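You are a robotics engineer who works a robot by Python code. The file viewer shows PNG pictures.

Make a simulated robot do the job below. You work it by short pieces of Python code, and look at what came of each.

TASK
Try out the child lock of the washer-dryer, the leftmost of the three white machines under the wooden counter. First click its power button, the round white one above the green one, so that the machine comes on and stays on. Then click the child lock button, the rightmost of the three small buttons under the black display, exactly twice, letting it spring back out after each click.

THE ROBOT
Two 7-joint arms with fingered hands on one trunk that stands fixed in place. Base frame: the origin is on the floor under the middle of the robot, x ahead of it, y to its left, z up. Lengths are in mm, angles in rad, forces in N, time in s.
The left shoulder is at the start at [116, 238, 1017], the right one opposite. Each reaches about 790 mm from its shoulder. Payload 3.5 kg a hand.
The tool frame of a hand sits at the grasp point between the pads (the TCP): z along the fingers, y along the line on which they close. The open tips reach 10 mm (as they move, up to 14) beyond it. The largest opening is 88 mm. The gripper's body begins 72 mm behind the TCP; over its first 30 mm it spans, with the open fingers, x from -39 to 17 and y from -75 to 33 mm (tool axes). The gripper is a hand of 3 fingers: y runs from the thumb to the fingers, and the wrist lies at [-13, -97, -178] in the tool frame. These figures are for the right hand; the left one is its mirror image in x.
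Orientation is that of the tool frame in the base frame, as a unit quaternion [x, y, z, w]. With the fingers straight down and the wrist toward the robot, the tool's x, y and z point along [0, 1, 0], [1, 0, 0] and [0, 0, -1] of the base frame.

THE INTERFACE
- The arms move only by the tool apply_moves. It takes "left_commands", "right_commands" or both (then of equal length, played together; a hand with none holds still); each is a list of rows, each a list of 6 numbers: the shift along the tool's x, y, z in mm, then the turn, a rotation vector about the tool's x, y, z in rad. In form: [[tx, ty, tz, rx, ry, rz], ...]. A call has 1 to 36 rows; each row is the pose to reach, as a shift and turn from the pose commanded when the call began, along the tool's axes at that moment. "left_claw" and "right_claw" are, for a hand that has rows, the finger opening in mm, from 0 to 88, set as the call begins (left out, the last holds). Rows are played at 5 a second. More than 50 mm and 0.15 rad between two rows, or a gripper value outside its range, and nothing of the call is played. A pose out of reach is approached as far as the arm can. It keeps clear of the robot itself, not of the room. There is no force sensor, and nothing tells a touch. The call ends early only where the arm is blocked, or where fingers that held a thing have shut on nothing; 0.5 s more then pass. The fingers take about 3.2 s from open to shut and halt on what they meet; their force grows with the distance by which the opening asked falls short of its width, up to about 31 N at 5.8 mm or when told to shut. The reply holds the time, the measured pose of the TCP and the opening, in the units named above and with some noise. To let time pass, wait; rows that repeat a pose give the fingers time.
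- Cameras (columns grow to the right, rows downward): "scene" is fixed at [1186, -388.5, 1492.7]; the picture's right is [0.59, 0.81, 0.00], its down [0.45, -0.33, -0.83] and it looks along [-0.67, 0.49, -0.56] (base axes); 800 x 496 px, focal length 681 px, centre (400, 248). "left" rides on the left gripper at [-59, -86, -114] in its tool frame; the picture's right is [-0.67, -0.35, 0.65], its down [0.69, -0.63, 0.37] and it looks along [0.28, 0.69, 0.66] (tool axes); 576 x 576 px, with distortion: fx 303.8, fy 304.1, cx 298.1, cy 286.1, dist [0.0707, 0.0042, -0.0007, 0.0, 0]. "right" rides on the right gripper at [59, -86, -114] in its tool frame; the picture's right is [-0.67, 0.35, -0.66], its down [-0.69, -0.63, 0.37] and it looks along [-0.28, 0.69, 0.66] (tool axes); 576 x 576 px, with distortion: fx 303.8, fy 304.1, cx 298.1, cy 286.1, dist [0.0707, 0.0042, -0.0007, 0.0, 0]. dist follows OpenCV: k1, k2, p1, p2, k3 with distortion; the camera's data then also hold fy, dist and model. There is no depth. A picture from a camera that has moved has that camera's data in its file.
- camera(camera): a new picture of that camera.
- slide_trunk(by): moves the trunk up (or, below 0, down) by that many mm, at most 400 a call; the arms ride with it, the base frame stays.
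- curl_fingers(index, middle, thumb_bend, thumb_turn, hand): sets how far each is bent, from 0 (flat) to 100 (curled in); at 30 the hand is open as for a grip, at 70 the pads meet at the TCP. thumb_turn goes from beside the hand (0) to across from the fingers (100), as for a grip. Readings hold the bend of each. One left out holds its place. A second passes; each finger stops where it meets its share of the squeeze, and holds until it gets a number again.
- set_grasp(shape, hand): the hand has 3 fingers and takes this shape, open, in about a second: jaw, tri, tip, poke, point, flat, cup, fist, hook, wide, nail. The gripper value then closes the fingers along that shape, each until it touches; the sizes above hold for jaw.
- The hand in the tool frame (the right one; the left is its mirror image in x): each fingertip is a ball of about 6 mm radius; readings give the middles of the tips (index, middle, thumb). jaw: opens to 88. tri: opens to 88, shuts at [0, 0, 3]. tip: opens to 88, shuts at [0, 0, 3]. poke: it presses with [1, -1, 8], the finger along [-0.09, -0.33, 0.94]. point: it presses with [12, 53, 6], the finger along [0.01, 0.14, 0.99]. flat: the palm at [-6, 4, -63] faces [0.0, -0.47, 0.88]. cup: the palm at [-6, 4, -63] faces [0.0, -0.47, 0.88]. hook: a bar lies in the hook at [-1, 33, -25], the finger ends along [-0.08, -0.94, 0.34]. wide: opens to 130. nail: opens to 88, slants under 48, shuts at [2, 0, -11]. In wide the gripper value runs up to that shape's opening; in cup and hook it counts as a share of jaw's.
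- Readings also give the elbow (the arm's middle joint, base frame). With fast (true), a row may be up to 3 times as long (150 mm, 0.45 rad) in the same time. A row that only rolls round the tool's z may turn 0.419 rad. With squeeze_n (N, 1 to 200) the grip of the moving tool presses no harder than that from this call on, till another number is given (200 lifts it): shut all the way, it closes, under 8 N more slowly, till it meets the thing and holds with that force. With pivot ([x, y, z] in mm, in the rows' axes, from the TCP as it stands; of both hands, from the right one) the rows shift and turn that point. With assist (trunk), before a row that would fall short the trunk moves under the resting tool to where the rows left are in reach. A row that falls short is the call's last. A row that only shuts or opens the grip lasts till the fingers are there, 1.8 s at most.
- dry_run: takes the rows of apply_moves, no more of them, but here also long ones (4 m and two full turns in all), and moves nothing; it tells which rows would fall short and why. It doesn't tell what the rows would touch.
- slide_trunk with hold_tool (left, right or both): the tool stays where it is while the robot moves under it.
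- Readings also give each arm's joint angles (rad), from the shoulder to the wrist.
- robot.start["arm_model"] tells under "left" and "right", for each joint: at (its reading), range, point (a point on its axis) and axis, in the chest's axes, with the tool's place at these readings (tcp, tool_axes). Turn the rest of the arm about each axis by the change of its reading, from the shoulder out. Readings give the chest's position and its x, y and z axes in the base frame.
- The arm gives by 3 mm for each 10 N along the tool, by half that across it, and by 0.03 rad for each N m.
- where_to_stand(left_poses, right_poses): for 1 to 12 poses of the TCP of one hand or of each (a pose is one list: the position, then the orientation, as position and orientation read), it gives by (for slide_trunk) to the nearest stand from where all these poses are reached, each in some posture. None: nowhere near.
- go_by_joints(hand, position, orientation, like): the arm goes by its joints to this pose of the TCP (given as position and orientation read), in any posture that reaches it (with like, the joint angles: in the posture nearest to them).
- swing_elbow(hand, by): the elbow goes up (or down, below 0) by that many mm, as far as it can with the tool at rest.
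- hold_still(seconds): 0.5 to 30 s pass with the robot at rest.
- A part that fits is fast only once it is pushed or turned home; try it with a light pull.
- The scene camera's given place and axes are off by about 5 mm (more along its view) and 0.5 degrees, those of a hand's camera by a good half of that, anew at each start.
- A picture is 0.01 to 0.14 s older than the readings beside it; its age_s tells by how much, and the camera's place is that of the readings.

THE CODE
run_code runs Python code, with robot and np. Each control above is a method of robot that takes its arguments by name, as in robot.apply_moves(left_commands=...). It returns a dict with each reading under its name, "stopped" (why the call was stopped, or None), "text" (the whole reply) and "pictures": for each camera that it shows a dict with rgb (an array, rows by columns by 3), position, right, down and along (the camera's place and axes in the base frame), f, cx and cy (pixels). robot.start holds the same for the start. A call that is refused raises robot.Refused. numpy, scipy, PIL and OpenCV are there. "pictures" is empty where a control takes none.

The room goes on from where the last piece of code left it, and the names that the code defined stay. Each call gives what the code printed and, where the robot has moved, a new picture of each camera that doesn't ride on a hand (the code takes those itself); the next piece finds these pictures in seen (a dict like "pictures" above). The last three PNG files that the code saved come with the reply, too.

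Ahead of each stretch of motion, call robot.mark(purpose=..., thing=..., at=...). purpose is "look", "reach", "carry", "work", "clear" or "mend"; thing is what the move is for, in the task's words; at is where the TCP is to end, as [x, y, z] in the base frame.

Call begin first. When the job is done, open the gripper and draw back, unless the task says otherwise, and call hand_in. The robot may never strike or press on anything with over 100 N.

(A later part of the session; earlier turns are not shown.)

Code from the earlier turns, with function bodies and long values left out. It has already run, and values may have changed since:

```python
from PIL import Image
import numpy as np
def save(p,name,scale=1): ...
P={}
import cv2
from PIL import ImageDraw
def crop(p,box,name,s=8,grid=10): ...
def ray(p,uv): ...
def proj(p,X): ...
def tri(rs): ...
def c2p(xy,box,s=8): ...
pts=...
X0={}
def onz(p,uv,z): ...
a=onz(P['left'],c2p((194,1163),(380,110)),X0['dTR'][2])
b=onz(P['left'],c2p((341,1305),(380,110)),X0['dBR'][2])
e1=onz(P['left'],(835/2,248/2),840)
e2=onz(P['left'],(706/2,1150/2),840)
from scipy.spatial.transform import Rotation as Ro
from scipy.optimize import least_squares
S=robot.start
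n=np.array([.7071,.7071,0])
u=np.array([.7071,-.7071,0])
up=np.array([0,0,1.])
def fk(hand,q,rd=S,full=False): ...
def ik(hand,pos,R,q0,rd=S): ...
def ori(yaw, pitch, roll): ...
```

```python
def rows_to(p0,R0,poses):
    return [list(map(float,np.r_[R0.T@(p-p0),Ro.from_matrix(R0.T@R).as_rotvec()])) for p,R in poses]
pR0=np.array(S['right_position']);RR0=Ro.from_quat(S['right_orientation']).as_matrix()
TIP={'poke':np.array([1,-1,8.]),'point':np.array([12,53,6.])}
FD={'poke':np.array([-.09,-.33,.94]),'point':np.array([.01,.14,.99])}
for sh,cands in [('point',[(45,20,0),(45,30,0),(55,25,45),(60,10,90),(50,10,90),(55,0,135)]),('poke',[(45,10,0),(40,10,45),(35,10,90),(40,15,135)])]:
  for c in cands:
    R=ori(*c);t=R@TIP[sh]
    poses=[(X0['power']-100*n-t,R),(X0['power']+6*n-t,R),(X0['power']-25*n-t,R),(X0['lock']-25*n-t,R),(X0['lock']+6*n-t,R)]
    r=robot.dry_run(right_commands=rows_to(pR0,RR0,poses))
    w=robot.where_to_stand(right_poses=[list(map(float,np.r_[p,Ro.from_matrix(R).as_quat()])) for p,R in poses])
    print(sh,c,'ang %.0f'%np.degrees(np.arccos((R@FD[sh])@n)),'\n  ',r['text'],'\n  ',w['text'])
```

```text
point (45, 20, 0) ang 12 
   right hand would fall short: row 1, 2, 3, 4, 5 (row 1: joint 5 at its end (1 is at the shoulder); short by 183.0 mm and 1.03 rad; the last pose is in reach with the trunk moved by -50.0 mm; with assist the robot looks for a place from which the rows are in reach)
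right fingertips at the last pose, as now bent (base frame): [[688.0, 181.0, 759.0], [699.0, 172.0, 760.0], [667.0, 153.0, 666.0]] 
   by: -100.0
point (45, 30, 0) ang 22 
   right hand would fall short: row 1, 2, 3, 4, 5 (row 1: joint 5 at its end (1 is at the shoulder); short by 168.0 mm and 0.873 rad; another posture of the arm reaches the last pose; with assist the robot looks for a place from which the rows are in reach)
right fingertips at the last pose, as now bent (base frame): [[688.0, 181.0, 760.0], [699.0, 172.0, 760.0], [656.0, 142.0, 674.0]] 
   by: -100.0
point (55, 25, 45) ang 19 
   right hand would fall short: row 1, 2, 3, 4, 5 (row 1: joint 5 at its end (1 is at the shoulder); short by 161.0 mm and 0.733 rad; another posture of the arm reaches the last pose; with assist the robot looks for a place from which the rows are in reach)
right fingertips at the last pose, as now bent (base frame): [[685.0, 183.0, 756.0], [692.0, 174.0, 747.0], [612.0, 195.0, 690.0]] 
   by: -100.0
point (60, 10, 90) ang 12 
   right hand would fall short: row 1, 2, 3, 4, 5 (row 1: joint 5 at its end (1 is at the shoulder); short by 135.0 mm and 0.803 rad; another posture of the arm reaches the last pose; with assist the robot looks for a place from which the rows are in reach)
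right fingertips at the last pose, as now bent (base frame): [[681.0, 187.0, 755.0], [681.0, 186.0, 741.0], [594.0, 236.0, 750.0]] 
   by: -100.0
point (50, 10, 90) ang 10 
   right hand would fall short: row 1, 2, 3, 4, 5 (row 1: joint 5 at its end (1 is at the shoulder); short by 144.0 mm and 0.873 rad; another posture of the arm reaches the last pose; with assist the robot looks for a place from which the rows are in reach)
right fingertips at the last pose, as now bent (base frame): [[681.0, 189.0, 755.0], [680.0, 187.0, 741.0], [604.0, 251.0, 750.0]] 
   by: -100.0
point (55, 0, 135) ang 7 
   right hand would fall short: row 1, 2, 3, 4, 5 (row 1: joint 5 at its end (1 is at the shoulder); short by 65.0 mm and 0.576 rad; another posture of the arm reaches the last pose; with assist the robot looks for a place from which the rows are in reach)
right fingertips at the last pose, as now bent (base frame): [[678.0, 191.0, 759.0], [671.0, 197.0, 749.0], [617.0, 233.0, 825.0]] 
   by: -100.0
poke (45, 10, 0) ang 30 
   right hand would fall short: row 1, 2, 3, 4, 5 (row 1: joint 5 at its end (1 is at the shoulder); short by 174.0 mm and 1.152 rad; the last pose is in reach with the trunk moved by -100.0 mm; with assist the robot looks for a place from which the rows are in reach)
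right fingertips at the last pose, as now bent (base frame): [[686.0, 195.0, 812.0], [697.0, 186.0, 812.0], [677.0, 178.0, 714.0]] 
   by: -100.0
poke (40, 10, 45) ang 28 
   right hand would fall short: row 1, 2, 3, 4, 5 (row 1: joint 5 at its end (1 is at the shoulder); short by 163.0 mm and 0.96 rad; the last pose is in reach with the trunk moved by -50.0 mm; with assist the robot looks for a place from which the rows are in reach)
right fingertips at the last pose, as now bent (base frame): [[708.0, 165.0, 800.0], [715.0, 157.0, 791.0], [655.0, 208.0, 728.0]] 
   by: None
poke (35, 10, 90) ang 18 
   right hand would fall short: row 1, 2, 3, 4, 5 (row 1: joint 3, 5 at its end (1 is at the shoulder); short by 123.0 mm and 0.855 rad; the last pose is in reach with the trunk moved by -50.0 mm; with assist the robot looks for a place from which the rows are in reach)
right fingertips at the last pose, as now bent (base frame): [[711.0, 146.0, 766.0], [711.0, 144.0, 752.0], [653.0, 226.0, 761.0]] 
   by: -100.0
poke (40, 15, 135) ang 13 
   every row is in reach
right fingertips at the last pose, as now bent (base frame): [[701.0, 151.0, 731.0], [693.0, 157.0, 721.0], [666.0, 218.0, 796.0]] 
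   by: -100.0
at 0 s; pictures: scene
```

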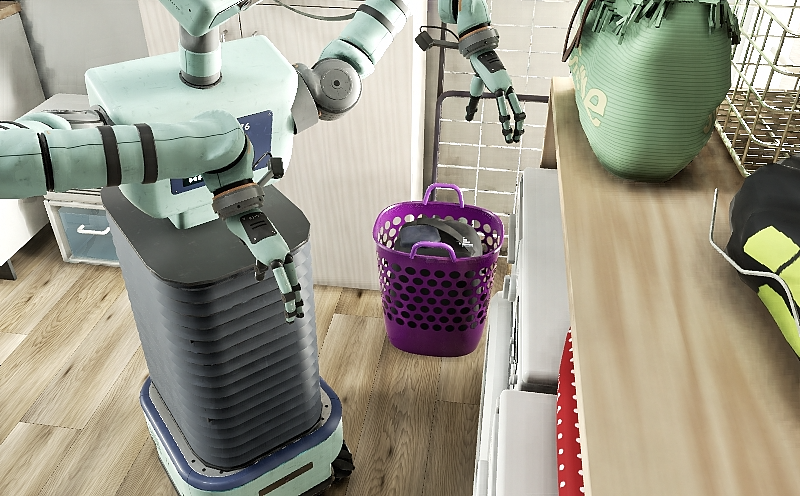

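```python
import time
def ori_f(sh,yaw,pitch,roll):
    # orientation whose FINGER has this heading and pitch
    F=ori(yaw,pitch,roll)
    fd=FD[sh]/np.linalg.norm(FD[sh]);ax=np.cross(fd,[0,0,1.]);A=Ro.from_rotvec(ax/np.linalg.norm(ax)*np.arccos(fd[2])).as_matrix()
    return F@A
t0=time.time()
q0=np.array(S['right_joint angles'])
for sh in ['poke','point']:
 for yaw,pitch in [(45,0),(45,10),(52,8),(38,8),(45,18)]:
  for roll in [105,120,135,150,165,180]:
    R=ori_f(sh,yaw,pitch,roll);t=R@TIP[sh]
    poses=[(X0['power']-80*n-t,R),(X0['power']+10*n-t,R),(X0['power']-25*n-t,R),(X0['lock']-25*n-t,R),(X0['lock']+10*n-t,R),(X0['lock']+25*n-t,R),(X0['lock']+40*n-t,R)]
    r=robot.dry_run(right_commands=rows_to(pR0,RR0,poses))
    q,e=ik('right',poses[4][0],R,np.array([1.74,0.13,-1.31,0.88,-2.6,1.2,-0.25]))
    w=R@(np.array([-13,-97,-178])-TIP[sh]);cam=R@(np.array([59,-86,-114])-TIP[sh])
    print(sh,yaw,pitch,roll,'turn %.2f'%Ro.from_matrix(R@RR0.T).magnitude(),q.round(2),round(e,1),'wrist',np.round([w@u,w@n,w[2]]),'cam',np.round([cam@u,cam@n,cam[2]]),r['text'].split('\n')[0][:110].replace('right hand would fall short',''))
print(time.time()-t0)
```

```text
0.15] 43.7 wrist [-170. -119.   31.] cam [-114.  -67.   90.] : row 1, 2, 3, 4, 5, 6, 7 (row 1: the arm would meet the robot's body; short by 38.
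poke 38 8 120 turn 2.07 [ 1.79 -0.35 -1.88  0.37 -2.81  1.41  0.14] 31.9 wrist [-161. -115.   70.] cam [-90. -66. 114.] : row 2, 3, 4, 5, 6, 7 (row 2: the arm would meet the robot's body; short by 47.0 m
poke 38 8 135 turn 2.20 [ 1.78 -0.35 -1.58  0.29 -2.81  1.33  0.1 ] 22.3 wrist [-143. -112.  106.] cam [-60. -67. 131.] : row 2, 4, 5, 6, 7 (row 2: the arm would meet the robot's body; short by 35.0 mm a
poke 38 8 150 turn 2.34 [ 1.83 -0.35 -1.54  0.2  -2.49  1.21  0.08] 14.9 wrist [-116. -111.  135.] cam [-28. -70. 141.] : row 2, 4, 5, 6, 7 (row 2: the arm would meet the robot's body; short by 20.0 mm a
poke 38 8 165 turn 2.48 [ 1.86 -0.29 -1.49  0.2  -2.22  1.15  0.04] 9.9 wrist [ -82. -112.  157.] cam [  6. -74. 141.] : row 2, 5, 6, 7 (row 2: the arm is stretched; short by 12.0 mm and 0.0 rad; no cle
poke 38 8 180 turn 2.64 [ 1.86 -0.23 -1.43  0.2  -1.96  1.11 -0.03] 7.4 wrist [ -44. -115.  170.] cam [ 39. -79. 133.] : row 2, 5, 6, 7 (row 2: the arm is stretched; short by 8.0 mm and 0.0 rad; no clea
poke 45 18 105 turn 1.76 [ 1.79 -0.35 -2.05  0.39 -2.81  1.38 -0.06] 23.1 wrist [-154. -131.   54.] cam [-105.  -63.  102.] : row 2, 3, 4, 5, 6, 7 (row 2: the arm would meet the robot's body; short by 56.0 m
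poke 45 18 120 turn 1.88 [ 1.79 -0.35 -1.74  0.31 -2.81  1.35 -0.13] 20.1 wrist [-146. -119.   92.] cam [-81. -56. 126.] : row 2, 4, 5, 6, 7 (row 2: the arm would meet the robot's body; short by 23.0 mm a
poke 45 18 135 turn 2.01 [ 1.82 -0.35 -1.57  0.24 -2.66  1.31 -0.18] 19.7 wrist [-128. -108.  126.] cam [-52. -50. 142.] : row 2, 4, 5, 6, 7 (row 2: the arm would meet the robot's body; short by 24.0 mm a
poke 45 18 150 turn 2.16 [ 1.87 -0.32 -1.54  0.2  -2.36  1.28 -0.22] 21.4 wrist [-101.  -99.  155.] cam [-19. -47. 151.] : row 2, 4, 5, 6, 7 (row 2: the arm would meet the robot's body; short by 29.0 mm a
poke 45 18 165 turn 2.33 [ 1.89 -0.26 -1.53  0.2  -2.08  1.28 -0.25] 24.7 wrist [-67. -92. 176.] cam [ 15. -47. 152.] : row 2, 5, 6, 7 (row 2: the arm is stretched; short by 32.0 mm and 0.0 rad; no cle
poke 45 18 180 turn 2.50 [ 1.9  -0.2  -1.52  0.2  -1.82  1.28 -0.28] 29.0 wrist [-29. -88. 188.] cam [ 48. -50. 144.] : row 2, 5, 6, 7 (row 2: the arm is stretched; short by 38.0 mm and 0.0 rad; no cle
point 45 0 105 turn 1.79 [ 1.96 -0.34 -2.52  0.73 -2.81  1.07  0.79] 26.3 wrist [-125. -203.   10.] cam [-104. -138.   78.] : row 1, 2, 3, 4, 5, 6, 7 (row 1: joint 5 at its end (1 is at the shoulder); short 
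point 45 0 120 turn 1.93 [ 2.07 -0.28 -2.52  0.91 -2.81  0.97  1.15] 8.2 wrist [-118. -203.   41.] cam [ -81. -138.  102.] : row 1, 2, 3, 4, 5, 6, 7 (row 1: joint 5 at its end (1 is at the shoulder); short 
point 45 0 135 turn 2.09 [ 2.17 -0.22 -2.52  1.02 -2.81  0.82  1.51] 2.0 wrist [-103. -203.   70.] cam [ -51. -138.  120.] : row 1, 2, 3, 4, 5, 6, 7 (row 1: joint 5 at its end (1 is at the shoulder); short 
point 45 0 150 turn 2.26 [ 2.23 -0.17 -2.52  1.07 -2.81  0.63  1.84] 7.1 wrist [ -81. -203.   95.] cam [ -19. -138.  129.] : row 1, 2, 3, 4, 5, 6, 7 (row 1: joint 5 at its end (1 is at the shoulder); short 
point 45 0 165 turn 2.44 [ 2.01  0.12 -2.02  1.09 -2.81  0.56  1.44] 14.7 wrist [ -54. -203.  113.] cam [  15. -138.  129.] : row 1, 2, 3, 4, 5, 6 (row 1: joint 5 at its end (1 is at the shoulder); short by 
point 45 0 180 turn 2.63 [ 1.51  0.22 -1.2   1.13 -2.81  0.66  0.63] 0.0 wrist [ -23. -203.  123.] cam [  48. -138.  121.] : row 4 (row 4: joint 5 at its end (1 is at the shoulder); short by 17.0 mm and 0.0
point 45 10 105 turn 1.66 [ 2.04 -0.26 -2.45  0.9  -2.81  1.02  0.74] 0.0 wrist [-125. -199.   45.] cam [-104. -122.  101.] : row 1, 2, 3, 4, 5, 6, 7 (row 1: joint 5 at its end (1 is at the shoulder); short 
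point 45 10 120 turn 1.82 [ 2.04 -0.13 -2.22  0.97 -2.81  0.95  0.78] 0.0 wrist [-118. -193.   76.] cam [ -81. -118.  125.] : row 1, 2, 3, 4, 5, 6, 7 (row 1: joint 5 at its end (1 is at the shoulder); short 
point 45 10 135 turn 1.99 [ 1.96  0.01 -1.96  1.02 -2.81  0.9   0.73] 0.0 wrist [-103. -188.  105.] cam [ -51. -115.  142.] : row 1, 7 (row 1: joint 5 at its end (1 is at the shoulder); short by 34.0 mm and 
point 45 10 150 turn 2.18 [ 1.8   0.11 -1.61  1.04 -2.81  0.9   0.55] 0.0 wrist [ -81. -184.  129.] cam [ -19. -113.  151.] every row is in reach
point 45 10 165 turn 2.38 [ 1.59  0.12 -1.2   1.04 -2.81  0.93  0.29] 0.0 wrist [ -54. -181.  146.] cam [  15. -113.  151.] every row is in reach
point 45 10 180 turn 2.58 [ 1.51  0.11 -0.98  1.01 -2.68  0.92  0.19] 0.0 wrist [ -23. -179.  156.] cam [  48. -115.  143.] every row is in reach
point 52 8 105 turn 1.63 [ 2.09 -0.26 -2.52  0.94 -2.81  0.92  0.87] 24.0 wrist [ -99. -214.   38.] cam [ -88. -137.   96.] : row 1, 2, 3, 4, 5, 6, 7 (row 1: joint 5 at its end (1 is at the shoulder); short 
point 52 8 120 turn 1.78 [ 2.17 -0.2  -2.52  1.04 -2.81  0.78  1.2 ] 7.3 wrist [ -93. -209.   69.] cam [ -65. -131.  120.] : row 1, 2, 3, 4, 5, 6, 7 (row 1: joint 5 at its end (1 is at the shoulder); short 
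point 52 8 135 turn 1.94 [ 2.24 -0.15 -2.52  1.09 -2.81  0.59  1.53] 0.6 wrist [ -79. -203.   98.] cam [ -36. -125.  138.] : row 1, 2, 3, 4, 5, 6, 7 (row 1: joint 5 at its end (1 is at the shoulder); short 
point 52 8 150 turn 2.12 [ 1.81  0.18 -1.68  1.12 -2.81  0.73  0.64] 0.0 wrist [ -58. -197.  122.] cam [  -4. -120.  147.] : row 1, 4 (row 1: joint 5 at its end (1 is at the shoulder); short by 3.0 mm and 0
point 52 8 165 turn 2.31 [ 1.49  0.15 -1.07  1.08 -2.76  0.86  0.06] 0.0 wrist [ -31. -191.  140.] cam [  30. -116.  147.] every row is in reach
point 52 8 180 turn 2.51 [ 1.48  0.15 -0.96  1.02 -2.51  0.83 -0.01] 0.0 wrist [  -0. -186.  150.] cam [  63. -113.  139.] every row is in reach
point 38 8 105 turn 1.74 [ 1.92 -0.31 -2.34  0.7  -2.81  1.13  0.54] 0.0 wrist [-148. -183.   38.] cam [-119. -112.   96.] : row 1, 2, 3, 4, 5, 6, 7 (row 1: joint 5 at its end (1 is at the shoulder); short 
point 38 8 120 turn 1.91 [ 1.95 -0.2  -2.15  0.81 -2.81  1.08  0.65] 0.0 wrist [-141. -180.   69.] cam [ -95. -112.  120.] : row 1, 2, 4, 5, 6, 7 (row 1: joint 5 at its end (1 is at the shoulder); short by 
point 38 8 135 turn 2.09 [ 1.94 -0.08 -1.95  0.9  -2.81  1.02  0.72] 0.0 wrist [-126. -178.   98.] cam [ -66. -113.  138.] : row 4, 5, 6, 7 (row 4: the arm would meet the robot's body; short by 9.0 mm and 0
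point 38 8 150 turn 2.27 [ 1.87  0.03 -1.74  0.97 -2.81  0.96  0.74] 0.0 wrist [-104. -177.  122.] cam [ -33. -115.  147.] : row 7 (row 7: the arm would meet the robot's body; short by 6.0 mm and 0.0 rad; a
point 38 8 165 turn 2.47 [ 1.74  0.11 -1.46  1.02 -2.81  0.92  0.68] 0.0 wrist [ -76. -178.  140.] cam [   1. -119.  147.] every row is in reach
point 38 8 180 turn 2.67 [ 1.56  0.12 -1.12  1.03 -2.81  0.92  0.51] 0.0 wrist [ -45. -180.  150.] cam [  33. -125.  139.] every row is in reach
point 45 18 105 turn 1.56 [ 2.   -0.14 -2.18  0.93 -2.81  1.03  0.39] 0.0 wrist [-125. -191.   72.] cam [-104. -107.  117.] : row 1, 2, 4, 5, 6, 7 (row 1: joint 5 at its end (1 is at the shoulder); short by 
point 45 18 120 turn 1.73 [ 1.91 -0.04 -1.89  0.95 -2.81  1.03  0.3 ] 0.0 wrist [-118. -181.  102.] cam [-81. -99. 140.] : row 5, 7 (row 5: the arm would meet the robot's body; short by 9.0 mm and 0.0 rad
point 45 18 135 turn 1.92 [ 1.8   0.02 -1.58  0.95 -2.81  1.05  0.18] 0.0 wrist [-103. -172.  130.] cam [-51. -94. 156.] : row 7 (row 7: the arm would meet the robot's body; short by 6.0 mm and 0.0 rad; a
point 45 18 150 turn 2.12 [ 1.68  0.04 -1.27  0.92 -2.81  1.08  0.06] 0.0 wrist [ -81. -164.  153.] cam [-19. -91. 165.] every row is in reach
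point 45 18 165 turn 2.33 [ 1.66  0.05 -1.15  0.89 -2.66  1.04  0.06] 0.0 wrist [ -54. -159.  170.] cam [ 15. -91. 166.] every row is in reach
point 45 18 180 turn 2.54 [ 1.63  0.06 -1.02  0.84 -2.5   1.01  0.06] 0.0 wrist [ -23. -156.  180.] cam [ 48. -94. 158.] every row is in reach
48.74751329421997
at 0 s; pictures: scene
```

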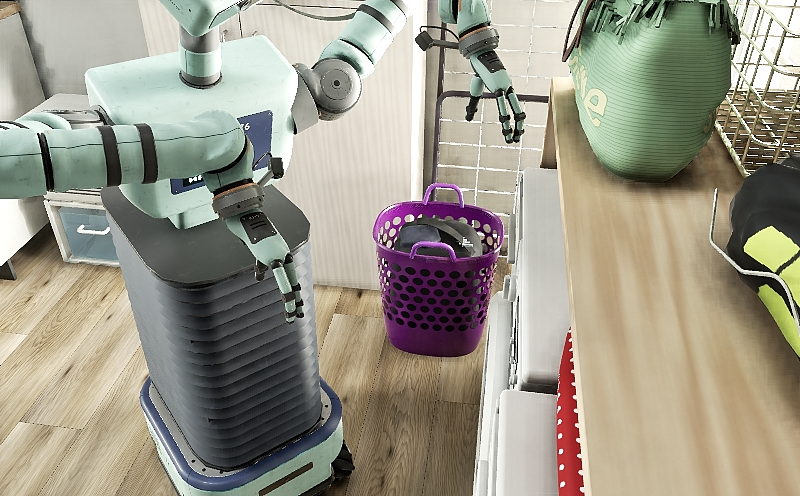

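```python
sh='poke'
for yaw,pitch in [(45,0),(50,0),(55,0),(52,-6),(45,-8)]:
  for roll in [135,150,165]:
    R=ori_f(sh,yaw,pitch,roll);t=R@TIP[sh]
    poses=[(X0['power']-80*n-t,R),(X0['power']+10*n-t,R),(X0['power']-25*n-t,R),(X0['lock']-25*n-t,R),(X0['lock']+10*n-t,R),(X0['lock']+20*n-t,R),(X0['lock']+30*n-t,R)]
    r=robot.dry_run(right_commands=rows_to(pR0,RR0,poses))
    q,e=ik('right',poses[4][0],R,np.array([1.74,0.13,-1.31,0.88,-2.6,1.2,-0.25]))
    w=R@(np.array([-13,-97,-178])-TIP[sh]);cam=R@(np.array([59,-86,-114])-TIP[sh])
    print(yaw,pitch,roll,'turn %.2f'%Ro.from_matrix(R@RR0.T).magnitude(),q.round(2),round(e,1),'w',np.round([w@u,w@n,w[2]]),'c',np.round([cam@u,cam@n,cam[2]]),r['text'].split('\n')[0][:100].replace('right hand would fall short',''))
# counter's upper front edge: a line along u, seen by scene and left
def line2d(p,uv):
    o,d=ray(p,uv);return np.array([o@n,o[2]]),np.array([d@n,d[2]])
def isect(a,b):
    s=np.linalg.solve(np.c_[a[1],-b[1]],b[0]-a[0]);return a[0]+s[0]*a[1]
print('counter edge (n,z)',isect(line2d(P['scene'],(570,300)),line2d(P['left'],(275,125))),'panel n',X0['dTR']@n)
print('board edge (n,z)',isect(line2d(P['scene'],(557,420)),line2d(P['right'],(300,65))))
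```

```text
45 0 135 turn 2.19 [ 1.74 -0.35 -1.67  0.27 -2.81  1.12  0.28] 1.0 w [-128. -142.   87.] c [-52. -92. 120.] : row 5, 6, 7 (row 5: the arm would meet the robot's body; short by 31.0 
45 0 150 turn 2.31 [ 1.73 -0.17 -1.42  0.54 -2.81  1.16  0.25] 0.0 w [-101. -142.  117.] c [-19. -92. 129.] : row 6, 7 (row 6: the arm would meet the robot's body; short by 11.0 mm 
45 0 165 turn 2.43 [ 1.69 -0.09 -1.23  0.62 -2.68  1.12  0.17] 0.0 w [ -67. -142.  139.] c [ 15. -92. 130.] : row 7 (row 7: the arm is stretched; short by 12.0 mm and 0.0 rad; the l
50 0 135 turn 2.13 [ 1.78 -0.19 -1.74  0.56 -2.81  1.14  0.36] 0.0 w [-115. -152.   87.] c [-44. -96. 120.] : row 5, 6, 7 (row 5: the arm would meet the robot's body; short by 11.0 
50 0 150 turn 2.24 [ 1.71 -0.09 -1.42  0.67 -2.81  1.13  0.22] 0.0 w [ -88. -150.  117.] c [-11. -93. 129.] : row 7 (row 7: the arm would meet the robot's body; short by 11.0 mm and
50 0 165 turn 2.37 [ 1.67 -0.04 -1.21  0.69 -2.65  1.09  0.08] 0.0 w [ -55. -147.  139.] c [ 23. -90. 130.] : row 7 (row 7: the arm would meet the robot's body; short by 5.0 mm and 
55 0 135 turn 2.07 [ 1.79 -0.11 -1.78  0.71 -2.81  1.09  0.39] 0.0 w [-101. -162.   87.] c [-35. -99. 120.] : row 6, 7 (row 6: the arm would meet the robot's body; short by 8.0 mm a
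55 0 150 turn 2.18 [ 1.68 -0.03 -1.39  0.76 -2.81  1.08  0.16] 0.0 w [ -75. -157.  117.] c [ -3. -94. 129.] : row 7 (row 7: the arm would meet the robot's body; short by 4.0 mm and 
55 0 165 turn 2.30 [ 1.65 -0.   -1.2   0.73 -2.6   1.06 -0.02] 0.0 w [ -42. -151.  139.] c [ 31. -88. 130.] every row is in reach
52 -6 135 turn 2.17 [ 1.81 -0.15 -1.91  0.67 -2.81  1.07  0.62] 0.0 w [-109. -165.   71.] c [ -39. -109.  110.] : row 5, 6, 7 (row 5: the arm would meet the robot's body; short by 11.0 
52 -6 150 turn 2.27 [ 1.72 -0.02 -1.56  0.79 -2.81  1.02  0.46] 0.0 w [ -82. -164.  101.] c [  -6. -106.  119.] every row is in reach
52 -6 165 turn 2.38 [ 1.59  0.02 -1.19  0.82 -2.75  1.01  0.17] 0.0 w [ -48. -163.  123.] c [  28. -102.  119.] every row is in reach
45 -8 135 turn 2.27 [ 1.75 -0.31 -1.87  0.39 -2.81  1.09  0.57] 0.0 w [-128. -153.   66.] c [ -52. -108.  106.] : row 4, 5, 6, 7 (row 4: the arm would meet the robot's body; short by 7.
45 -8 150 turn 2.37 [ 1.75 -0.11 -1.63  0.68 -2.81  1.07  0.57] 0.0 w [-101. -157.   96.] c [ -19. -109.  115.] : row 6, 7 (row 6: the arm would meet the robot's body; short by 8.0 mm a
45 -8 165 turn 2.49 [ 1.63 -0.01 -1.28  0.79 -2.81  1.03  0.4 ] 0.0 w [ -67. -160.  118.] c [  15. -109.  116.] every row is in reach
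counter edge (n,z) [ 656.434 1032.788] panel n 618.893646979752
board edge (n,z) [659.826 887.65 ]
at 0 s; pictures: scene
```

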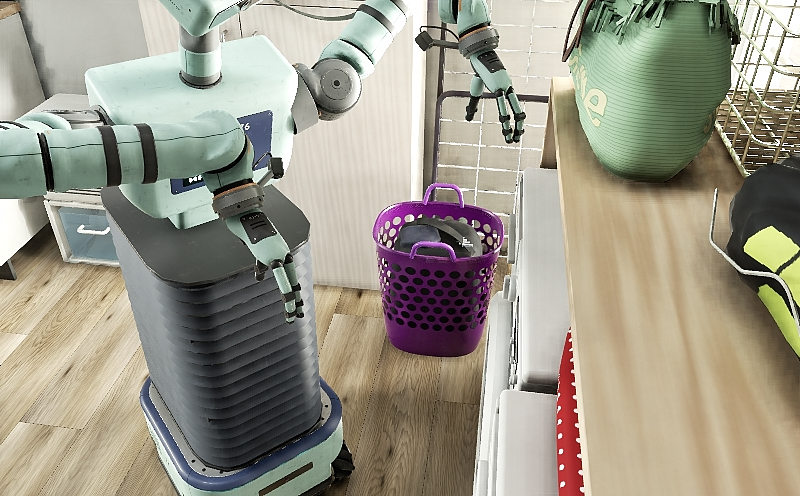

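```python
RP=ori_f('poke',52,-4,158)
def path(p0,R0,p1,R1,N,ease=.5):
    rv=Ro.from_matrix(R0.T@R1).as_rotvec();out=[]
    for i in range(1,N+1):
        s=i/N;s=(1-ease)*s+ease*(3*s*s-2*s**3)
        out.append((p0+(p1-p0)*s,R0@Ro.from_rotvec(rv*s).as_matrix()))
    return out
goal=X0['power']-60*n-RP@TIP['poke']
ps=path(pR0,RR0,goal,RP,21,.6)
rows=rows_to(pR0,RR0,ps)
t=RP@TIP['poke']
more=[(X0['power']+15*n-t,RP),(X0['power']-25*n-t,RP),(X0['lock']-25*n-t,RP),(X0['lock']+10*n-t,RP),(X0['lock']+25*n-t,RP)]
print(robot.dry_run(right_commands=rows_to(pR0,RR0,ps+more))['text'])
for p,R in ps[::2]:
    print([np.round([X@u,X@n,X[2]]).tolist() for X in [p+R@TIP['poke'],p+R@np.array([59,-86,-114]),p+R@np.array([-13,-97,-178])]])
print(goal,RP, RP.T@n)
```

```text
every row is in reach
right fingertips at the last pose, as now bent (base frame): [[704.0, 176.0, 719.0], [695.0, 185.0, 713.0], [689.0, 220.0, 807.0]]
[[430.0, 306.0, 925.0], [332.0, 288.0, 1050.0], [375.0, 227.0, 1112.0]]
[[427.0, 324.0, 918.0], [338.0, 308.0, 1049.0], [379.0, 238.0, 1103.0]]
[[424.0, 347.0, 907.0], [349.0, 332.0, 1047.0], [384.0, 253.0, 1090.0]]
[[421.0, 375.0, 895.0], [363.0, 358.0, 1043.0], [387.0, 269.0, 1073.0]]
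[[418.0, 406.0, 882.0], [378.0, 382.0, 1035.0], [388.0, 287.0, 1052.0]]
[[415.0, 438.0, 869.0], [393.0, 402.0, 1023.0], [385.0, 305.0, 1029.0]]
[[413.0, 469.0, 856.0], [406.0, 418.0, 1007.0], [378.0, 325.0, 1005.0]]
[[411.0, 498.0, 843.0], [414.0, 431.0, 988.0], [369.0, 346.0, 982.0]]
[[409.0, 523.0, 833.0], [419.0, 442.0, 970.0], [359.0, 366.0, 962.0]]
[[408.0, 543.0, 824.0], [420.0, 450.0, 953.0], [349.0, 384.0, 947.0]]
[[408.0, 556.0, 818.0], [419.0, 456.0, 942.0], [343.0, 396.0, 937.0]]
[674.709 100.202 818.193] [[ 0.651  0.103  0.752]
 [-0.657 -0.42   0.626]
 [ 0.38  -0.902 -0.206]] [-0.004 -0.224  0.975]
at 0 s; pictures: scene
```

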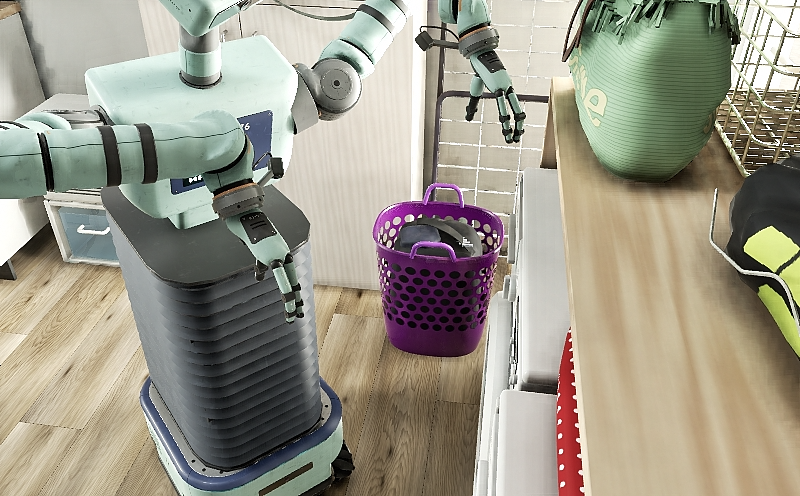

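```python
def shot(c,N=4):
    rs=[robot.camera(camera=c) for _ in range(N)];ps=[r['pictures'][c] for r in rs]
    p=dict(ps[-1]);p['rgb']=np.mean([x['rgb'] for x in ps],0).round().astype(np.uint8)
    for k in ['position','right','down','along']: p[k]=np.mean([x[k] for x in ps],0)
    p['rd']=[{k:v for k,v in r.items() if k!='pictures'} for r in rs]
    return p
L0=shot('left');R0s=shot('right')
robot.mark(purpose='reach',thing='power button of the washer-dryer',at=[float(x) for x in goal])
r=robot.set_grasp(shape='poke',hand='right');print(r['text'])
r=robot.apply_moves(right_commands=rows);print(r['text'])
L1=shot('left');R1=shot('right');S1=shot('scene')
save(L1,'a.png',2);save(R1,'b.png',2)
print(R1['rd'][-1])
```

```text
time: 1.6
left_position: [448.9, 336.1, 1036.2]
left_orientation: [0.706, 0.708, -0.001, 0.0]
left_width: 87.7
left_shape: jaw
left_bend: [30.0, 30.0, 30.0, 97.0]
left_fingertips: [[-4.9, 49.1, 2.5], [8.6, 50.0, 3.0], [-0.5, -49.8, 0.9]]
left_joint angles: [0.92, 2.335, -0.288, 2.173, 2.292, -1.136, 0.942]
left_elbow: [86.9, 471.0, 1210.1]
right_position: [517.8, -92.6, 936.0]
right_orientation: [0.706, 0.709, -0.001, -0.001]
right_width: 0.0
right_shape: poke
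right_bend: [66.0, 89.0, 100.0, 94.0]
right_fingertips: [[1.6, 5.5, 4.2], [-7.7, -2.7, -34.5], [8.0, 2.2, -33.0]]
right_joint angles: [2.129, 1.115, -1.468, 2.159, -2.381, 1.667, -2.073]
right_elbow: [359.1, -383.8, 1149.4]
trunk travel left (down, up): [-114.0, 341.0]
chest position: [65.2, 0.9, 1025.4]
chest axes: [[0.9528, -0.0002, -0.3037], [0.0, 1.0, -0.0007], [0.3037, 0.0007, 0.9528]]
time: 7.0
left_position: [448.7, 335.9, 1035.5]
left_orientation: [0.706, 0.708, -0.001, 0.0]
left_width: 87.7
left_shape: jaw
left_bend: [30.0, 30.0, 30.0, 97.0]
left_fingertips: [[-4.9, 49.1, 2.5], [8.6, 50.0, 3.0], [-0.5, -49.8, 0.9]]
left_joint angles: [0.92, 2.335, -0.288, 2.176, 2.29, -1.133, 0.946]
left_elbow: [89.3, 469.8, 1209.3]
right_position: [672.7, 97.9, 820.8]
right_orientation: [0.753, -0.185, 0.379, -0.505]
right_width: 0.0
right_shape: poke
right_bend: [71.0, 93.0, 100.0, 100.0]
right_fingertips: [[1.6, 0.4, 2.3], [-8.0, -2.7, -41.0], [5.2, -1.5, -33.9]]
right_joint angles: [1.777, 0.447, -1.485, 1.412, -2.71, 1.183, 0.415]
right_elbow: [427.3, -232.1, 1002.9]
right joints allow a turn about the tool's z of: [3.491, -0.873]
trunk travel left (down, up): [-114.0, 341.0]
chest position: [65.2, 2.8, 1024.6]
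chest axes: [[0.9528, -0.0004, -0.3036], [0.0, 1.0, -0.0014], [0.3036, 0.0013, 0.9528]]
{'stopped': None, 'text': 'taken', 'taken': ''}
at 7 s; pictures: scene, a.png, b.png
```

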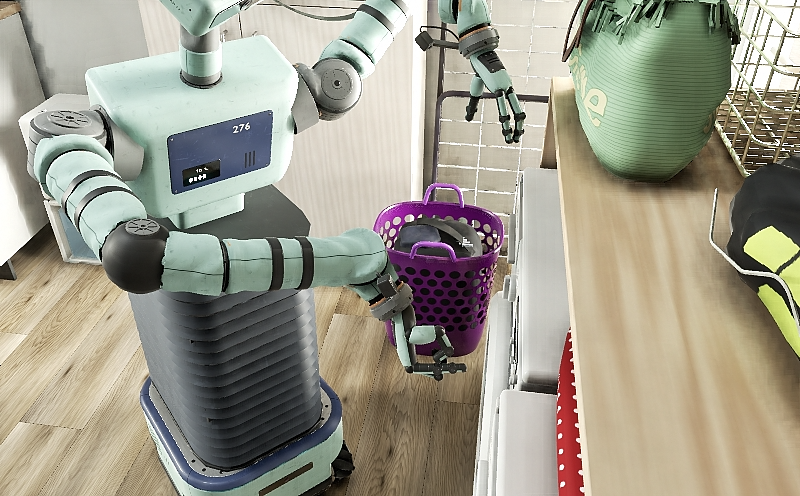

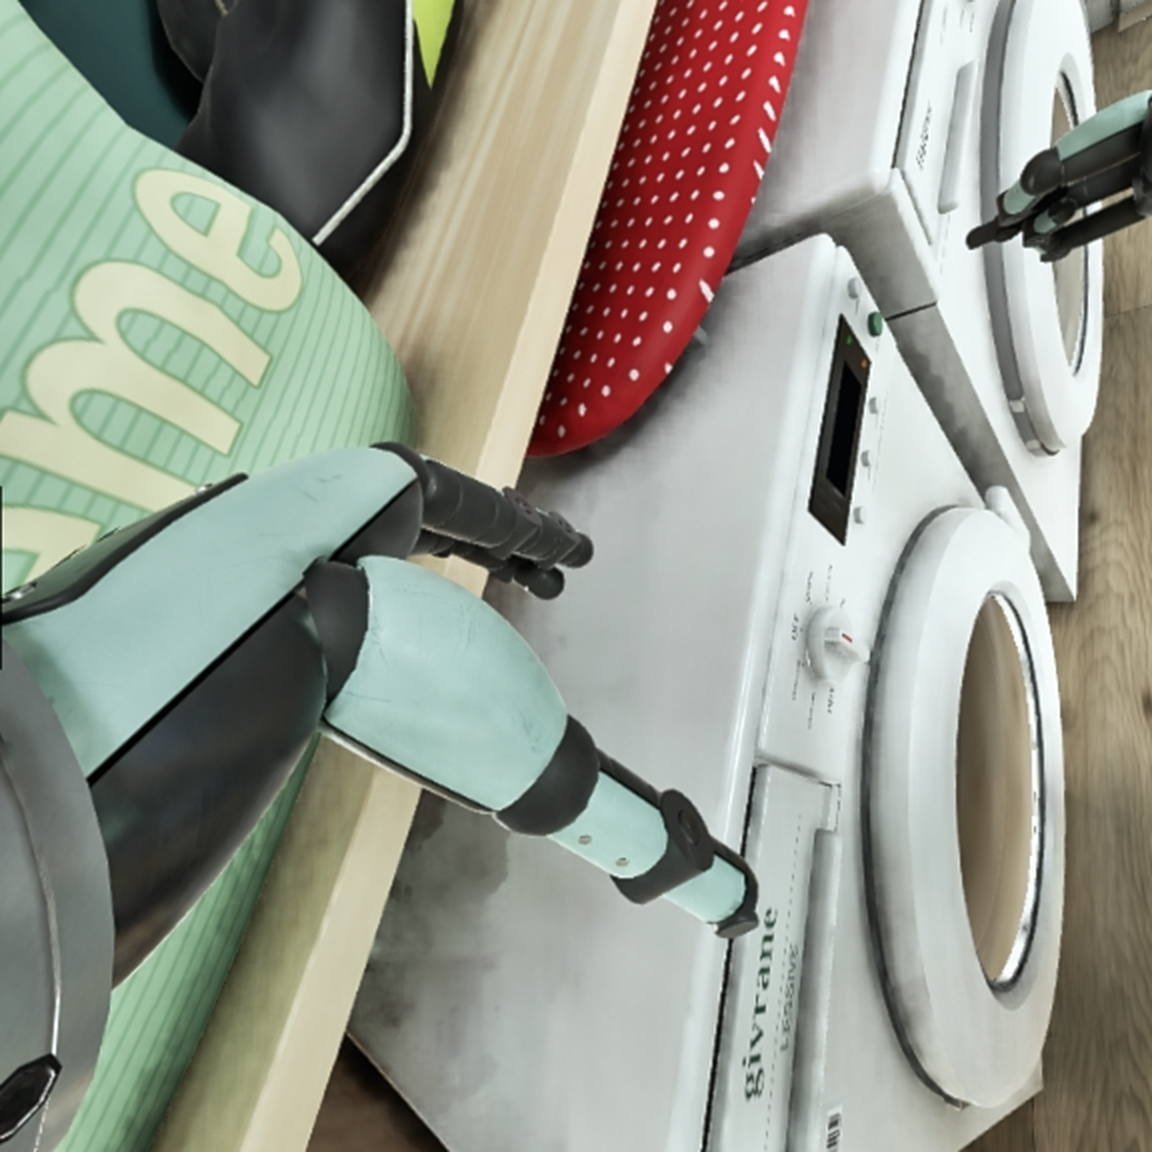

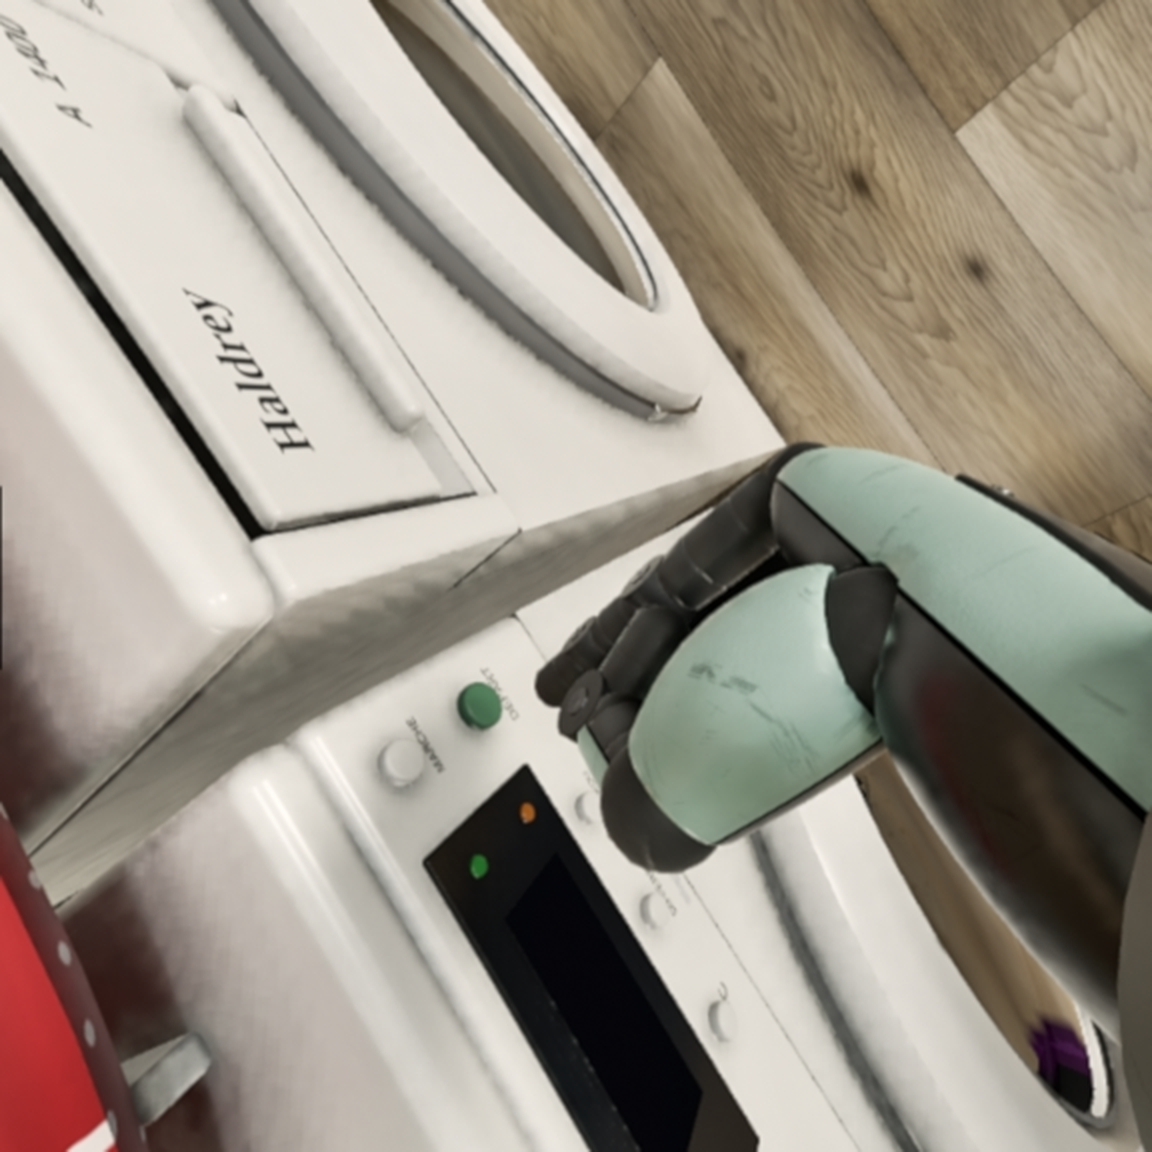

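```python
rd1=r
crop(R1,(170,320,320,450),'a.png',8)
crop(L1,(400,90,530,220),'b.png',8)
crop(S1,(430,330,540,400),'c.png',10)
def tipc(rd):
    R=Ro.from_quat(rd['right_orientation']).as_matrix();return np.array(rd['right_position'])+R@np.array(rd['right_fingertips'][0])
T1=tipc(rd1);print(T1,proj(R1,T1),proj(L1,T1),proj(S1,T1))
print(Ro.from_matrix(RP).as_quat(),Ro.from_matrix(RP.T@Ro.from_quat(rd1['right_orientation']).as_matrix()).as_rotvec())
for p in [L0,L1,R0s,R1]: print([p[k] for k in ['position','right','down','along']])
```

```text
[675.515  98.1   820.588] [282.452 342.315] [488.706 119.975] [465.453 363.758]
[ 0.754 -0.184  0.375 -0.506] [-0.     0.009 -0.002]
[array([ 365.2,  278.4, 1149.6]), array([-0.347, -0.67 , -0.656]), array([-0.63 ,  0.685, -0.366]), array([ 0.694,  0.286, -0.66 ])]
[array([ 365.2,  278.6, 1149.5]), array([-0.348, -0.671, -0.655]), array([-0.631,  0.684, -0.366]), array([ 0.694,  0.285, -0.661])]
[array([ 430.3,  -34.2, 1050.2]), array([ 0.351, -0.669,  0.656]), array([-0.629, -0.687, -0.364]), array([ 0.694, -0.284, -0.662])]
[array([616.1,  24.1, 942.7]), array([-0.892, -0.111, -0.438]), array([-0.231,  0.945,  0.231]), array([ 0.388,  0.307, -0.869])]
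at 7 s; pictures: a.png, b.png, c.png
```

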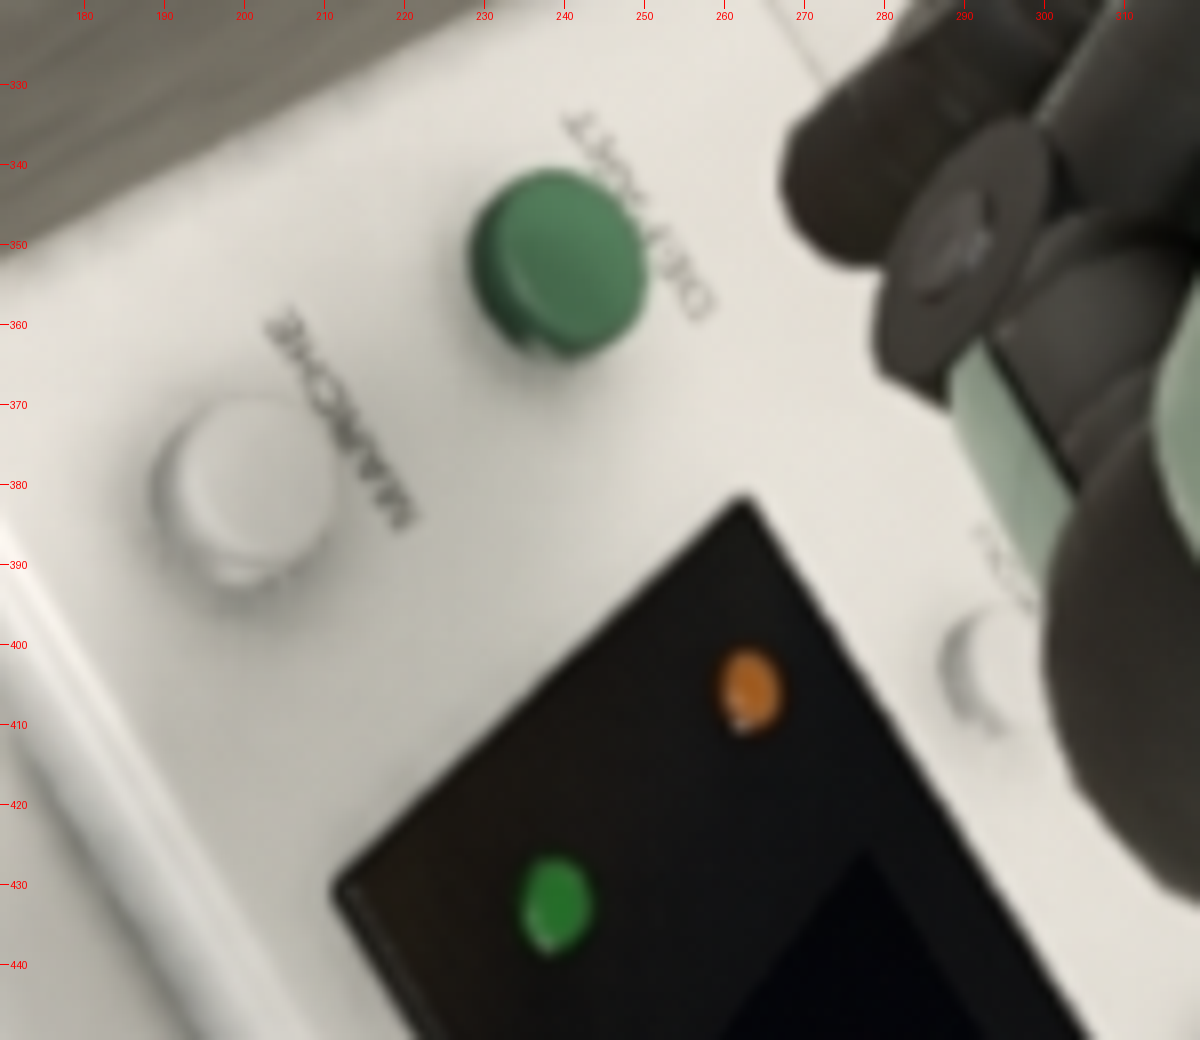

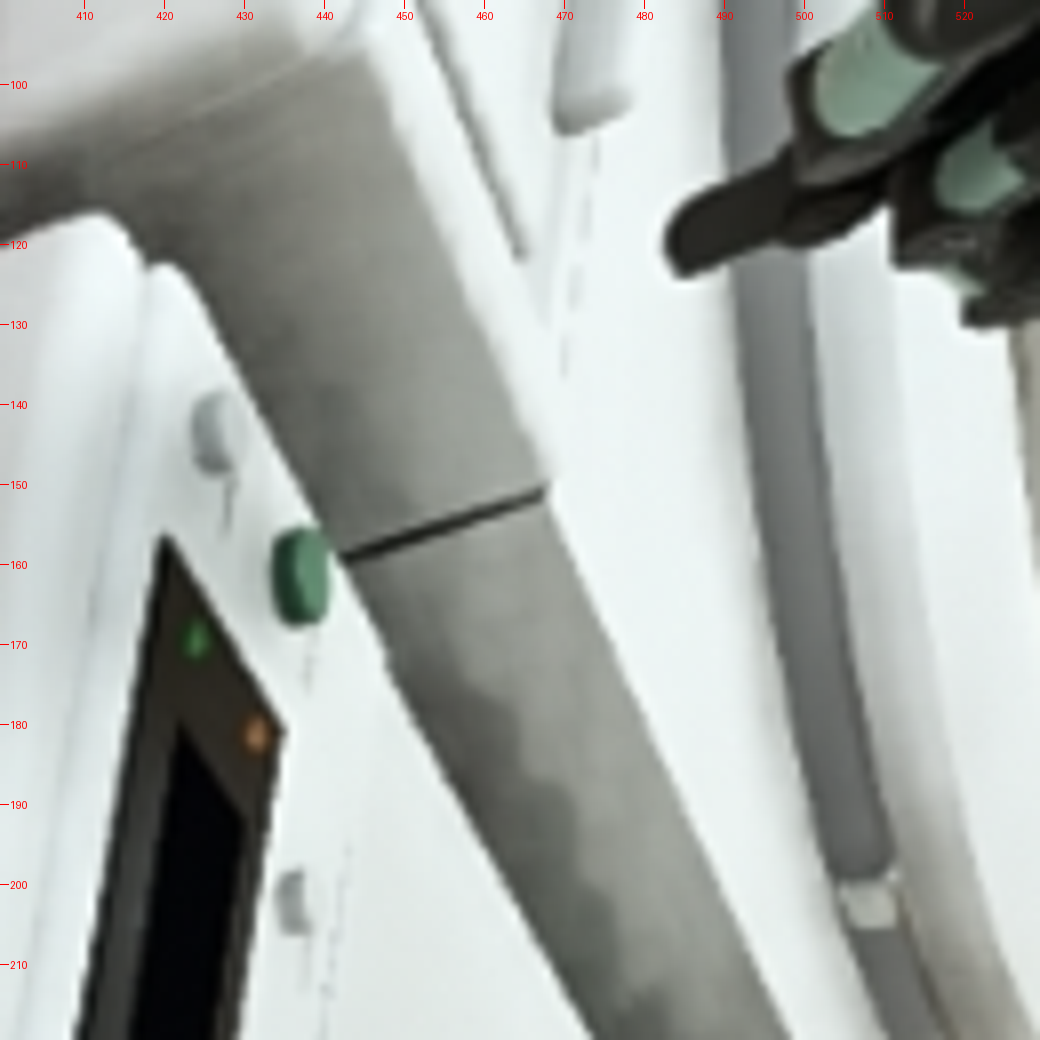

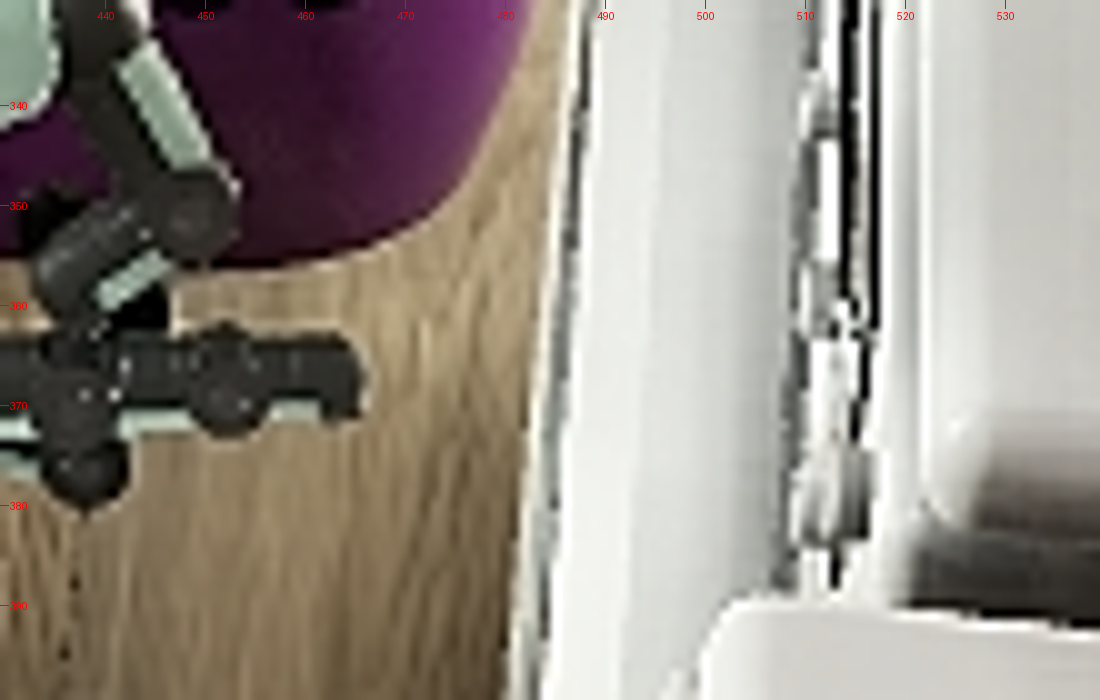

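```python
views={'L0':(L0,'left'),'R0':(R0s,'right'),'L1':(L1,'left'),'R1':(R1,'right'),'S1':(S1,'scene')}
obs=[]
for k,(a,b) in pts.items():
    obs.append(('L0',k,c2p(a,(380,110)),.5));obs.append(('R0',k,c2p(b,(0,0)),.6))
for k,a in {'gled':(557,904),'oled':(751,690),'dTR':(328,889),'dBR':(745,490),'inBR':(864,848),'green':(569,258),'power':(258,478)}.items(): obs.append(('R1',k,c2p(a,(170,320)),.5))
obs.append(('R1','lock',c2p((1018,660),(170,320)),1.2))
h=lambda x,y:(x/2-.5,y/2-.5)
obs+=[('L1','nb1',(467.6,151),.7),('R0','nb1',h(298,308),.8),('R1','nb1',h(521,529),.8),
('R0','nb2',h(404,186),1),('R1','nb2',h(252,541),1),('L1','nb2',h(893,168),1),
('R0','f1',h(296,780),1),('R1','f1',h(860,183),1),('R0','f2',h(151,845),1),('R1','f2',h(976,267),1),
('R0','f3',h(464,695),1),('R1','f3',h(661,58),1),('R0','f4',h(280,855),1),('R1','f4',h(957,132),1),
('L0','dBL',c2p((341,1305),(380,110)),.5),('R1','dBL',h(760,1139),1),
('S1','power',(512.7,378.7),1.2)]
tips={'T1':T1}
obs+=[('R1','T1',(277.6,342.3),1.5),('L1','T1',(487.4,119.3),.8),('S1','T1',(462,367),.8)]
def adj(p,e):
    q=dict(p);A=np.c_[p['right'],p['down'],p['along']]
    q['position']=p['position']+A@e[:3];B=A@Ro.from_rotvec(e[3:]).as_matrix()
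    q['right'],q['down'],q['along']=B.T;return q
def BA():
    names=sorted({o[1] for o in obs});vn=list(views);cams=['left','right','scene']
    x0=[tips[k] if k in tips else tri([ray(views[v][0],uv) for v,kk,uv,s in obs if kk==k])[0] for k in names]
    def un(x):
        E=dict(zip(cams,x[:18].reshape(3,6)));V=dict(zip(vn,x[18:18+6*len(vn)].reshape(-1,6)));X=dict(zip(names,x[18+6*len(vn):].reshape(-1,3)));return E,V,X
    def f(x):
        E,V,X=un(x);C={v:adj(views[v][0],E[views[v][1]]+V[v]) for v in vn};r=[]
        for v,k,uv,s in obs: r+=list((proj(C[v],X[k])-uv)/s)
        for c in cams: r+=list(E[c]/(np.array([5,5,8,.009,.009,.009])*(1 if c=='scene' else .5)))
        for v in vn: r+=list(V[v]/np.array([.2,.2,.2,.0007,.0007,.0007]))
        for k in names:
            if k in tips: r+=list((X[k]-tips[k])/.5)
            if k[0]=='f': r.append(X[k][2]/3)
        r.append((X['dTR']-X['dBR'])@n/.5);r.append((X['dTR']-X['dBR'])@u/.5);r.append((X['dBL']-X['dBR'])[2]/.5)
        return np.array(r)
    s=least_squares(f,np.r_[np.zeros(18+6*len(vn)),np.ravel(x0)],x_scale='jac')
    E,V,X=un(s.x);print('cost',s.cost,E)
    print([(o[0],o[1],s.fun[2*i:2*i+2].round(1).tolist()) for i,o in enumerate(obs) if np.abs(s.fun[2*i:2*i+2]).max()>1.3])
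    for k in names: print(k,X[k].round(1),'u,n',round(X[k]@u,1),round(X[k]@n,1))
    return E,X
E,X=BA();print('tip reading',T1@u,T1@n,T1[2])
```

```text
cost 9.023457072967826 {'left': array([ 0.811,  1.151, -1.211, -0.002,  0.002, -0.001]), 'right': array([ 1.492,  0.154,  3.314, -0.003,  0.005,  0.003]), 'scene': array([ 1.157, -1.045,  0.32 ,  0.003,  0.004, -0.001])}
[]
T1 [675.5  98.  820.5] u,n 408.3 547.0
dBL [606.3 272.2 767.3] u,n 236.2 621.2
dBR [711.7 166.4 767.3] u,n 385.6 620.9
dTR [711.8 166.5 823.5] u,n 385.5 621.1
f1 [ 735.2 -223.1    0.1] u,n 677.6 362.1
f2 [ 583.2 -131.9   -0.1] u,n 505.6 319.1
f3 [1023.3 -369.7   -0.2] u,n 985.0 462.1
f4 [ 645.9 -269.3   -0. ] u,n 647.2 266.2
gled [701.3 174.1 809.6] u,n 372.8 619.0
green [728.1 144.4 774. ] u,n 412.7 617.0
inBR [689.5 186.2 780.1] u,n 355.9 619.2
lock [688.5 185.3 753.2] u,n 355.9 617.9
nb1 [752.3  92.6 718.5] u,n 466.4 597.4
nb2 [765.8  78.9 831.5] u,n 485.7 597.3
oled [701.1 173.8 781.9] u,n 372.9 618.6
power [729.  144.9 812.9] u,n 413.0 618.0
tip reading 408.29032152475247 547.0232142340234 820.5880468046804
at 7 s; pictures: none, as the robot has not moved
```

```python
def W(uu,nn,z): return uu*u+nn*n+z*up
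def shift_rows(ds): return [list(map(float,np.r_[RP.T@d,0,0,0])) for d in ds]
def rep(r):
    T=tipc(r);print('t',r['time'],'stopped',r['stopped'],'tip u,n,z',np.round([T@u,T@n,T[2]],1),r['right_fingertips'][0],r['right_bend'],r['right_orientation'],r['right_joint angles']);return T
d=W(413,601,813)-T1
robot.mark(purpose='reach',thing='power button of the washer-dryer',at=[float(x) for x in np.array(rd1['right_position'])+d])
rd2=robot.apply_moves(right_commands=shift_rows([d*s for s in [.2,.5,.78,.94,1]]))
T2=rep(rd2)
L2=shot('left');R2=shot('right');S2=shot('scene')
crop(R2,(220,280,370,430),'a.png',8)
crop(L2,(400,100,490,220),'b.png',8)
crop(S2,(460,340,540,400),'c.png',12)
for p,c in [(R2,'right'),(L2,'left'),(S2,'scene')]: print(c,proj(adj(p,E[c]),T2),proj(adj(p,E[c]),X['power']))
```

```text
t 8.5 stopped None tip u,n,z [414.4 602.3 812.3] [1.6, 0.4, 2.3] [71.0, 93.0, 100.0, 100.0] [0.753, -0.185, 0.378, -0.506] [1.778, 0.258, -1.443, 1.037, -2.588, 1.051, 0.265]
right [275.63  342.523] [255.949 357.931]
left [440.21  138.415] [427.911 143.416]
scene [501.218 378.584] [512.629 378.798]
at 8 s; pictures: scene, a.png, b.png, c.png
```

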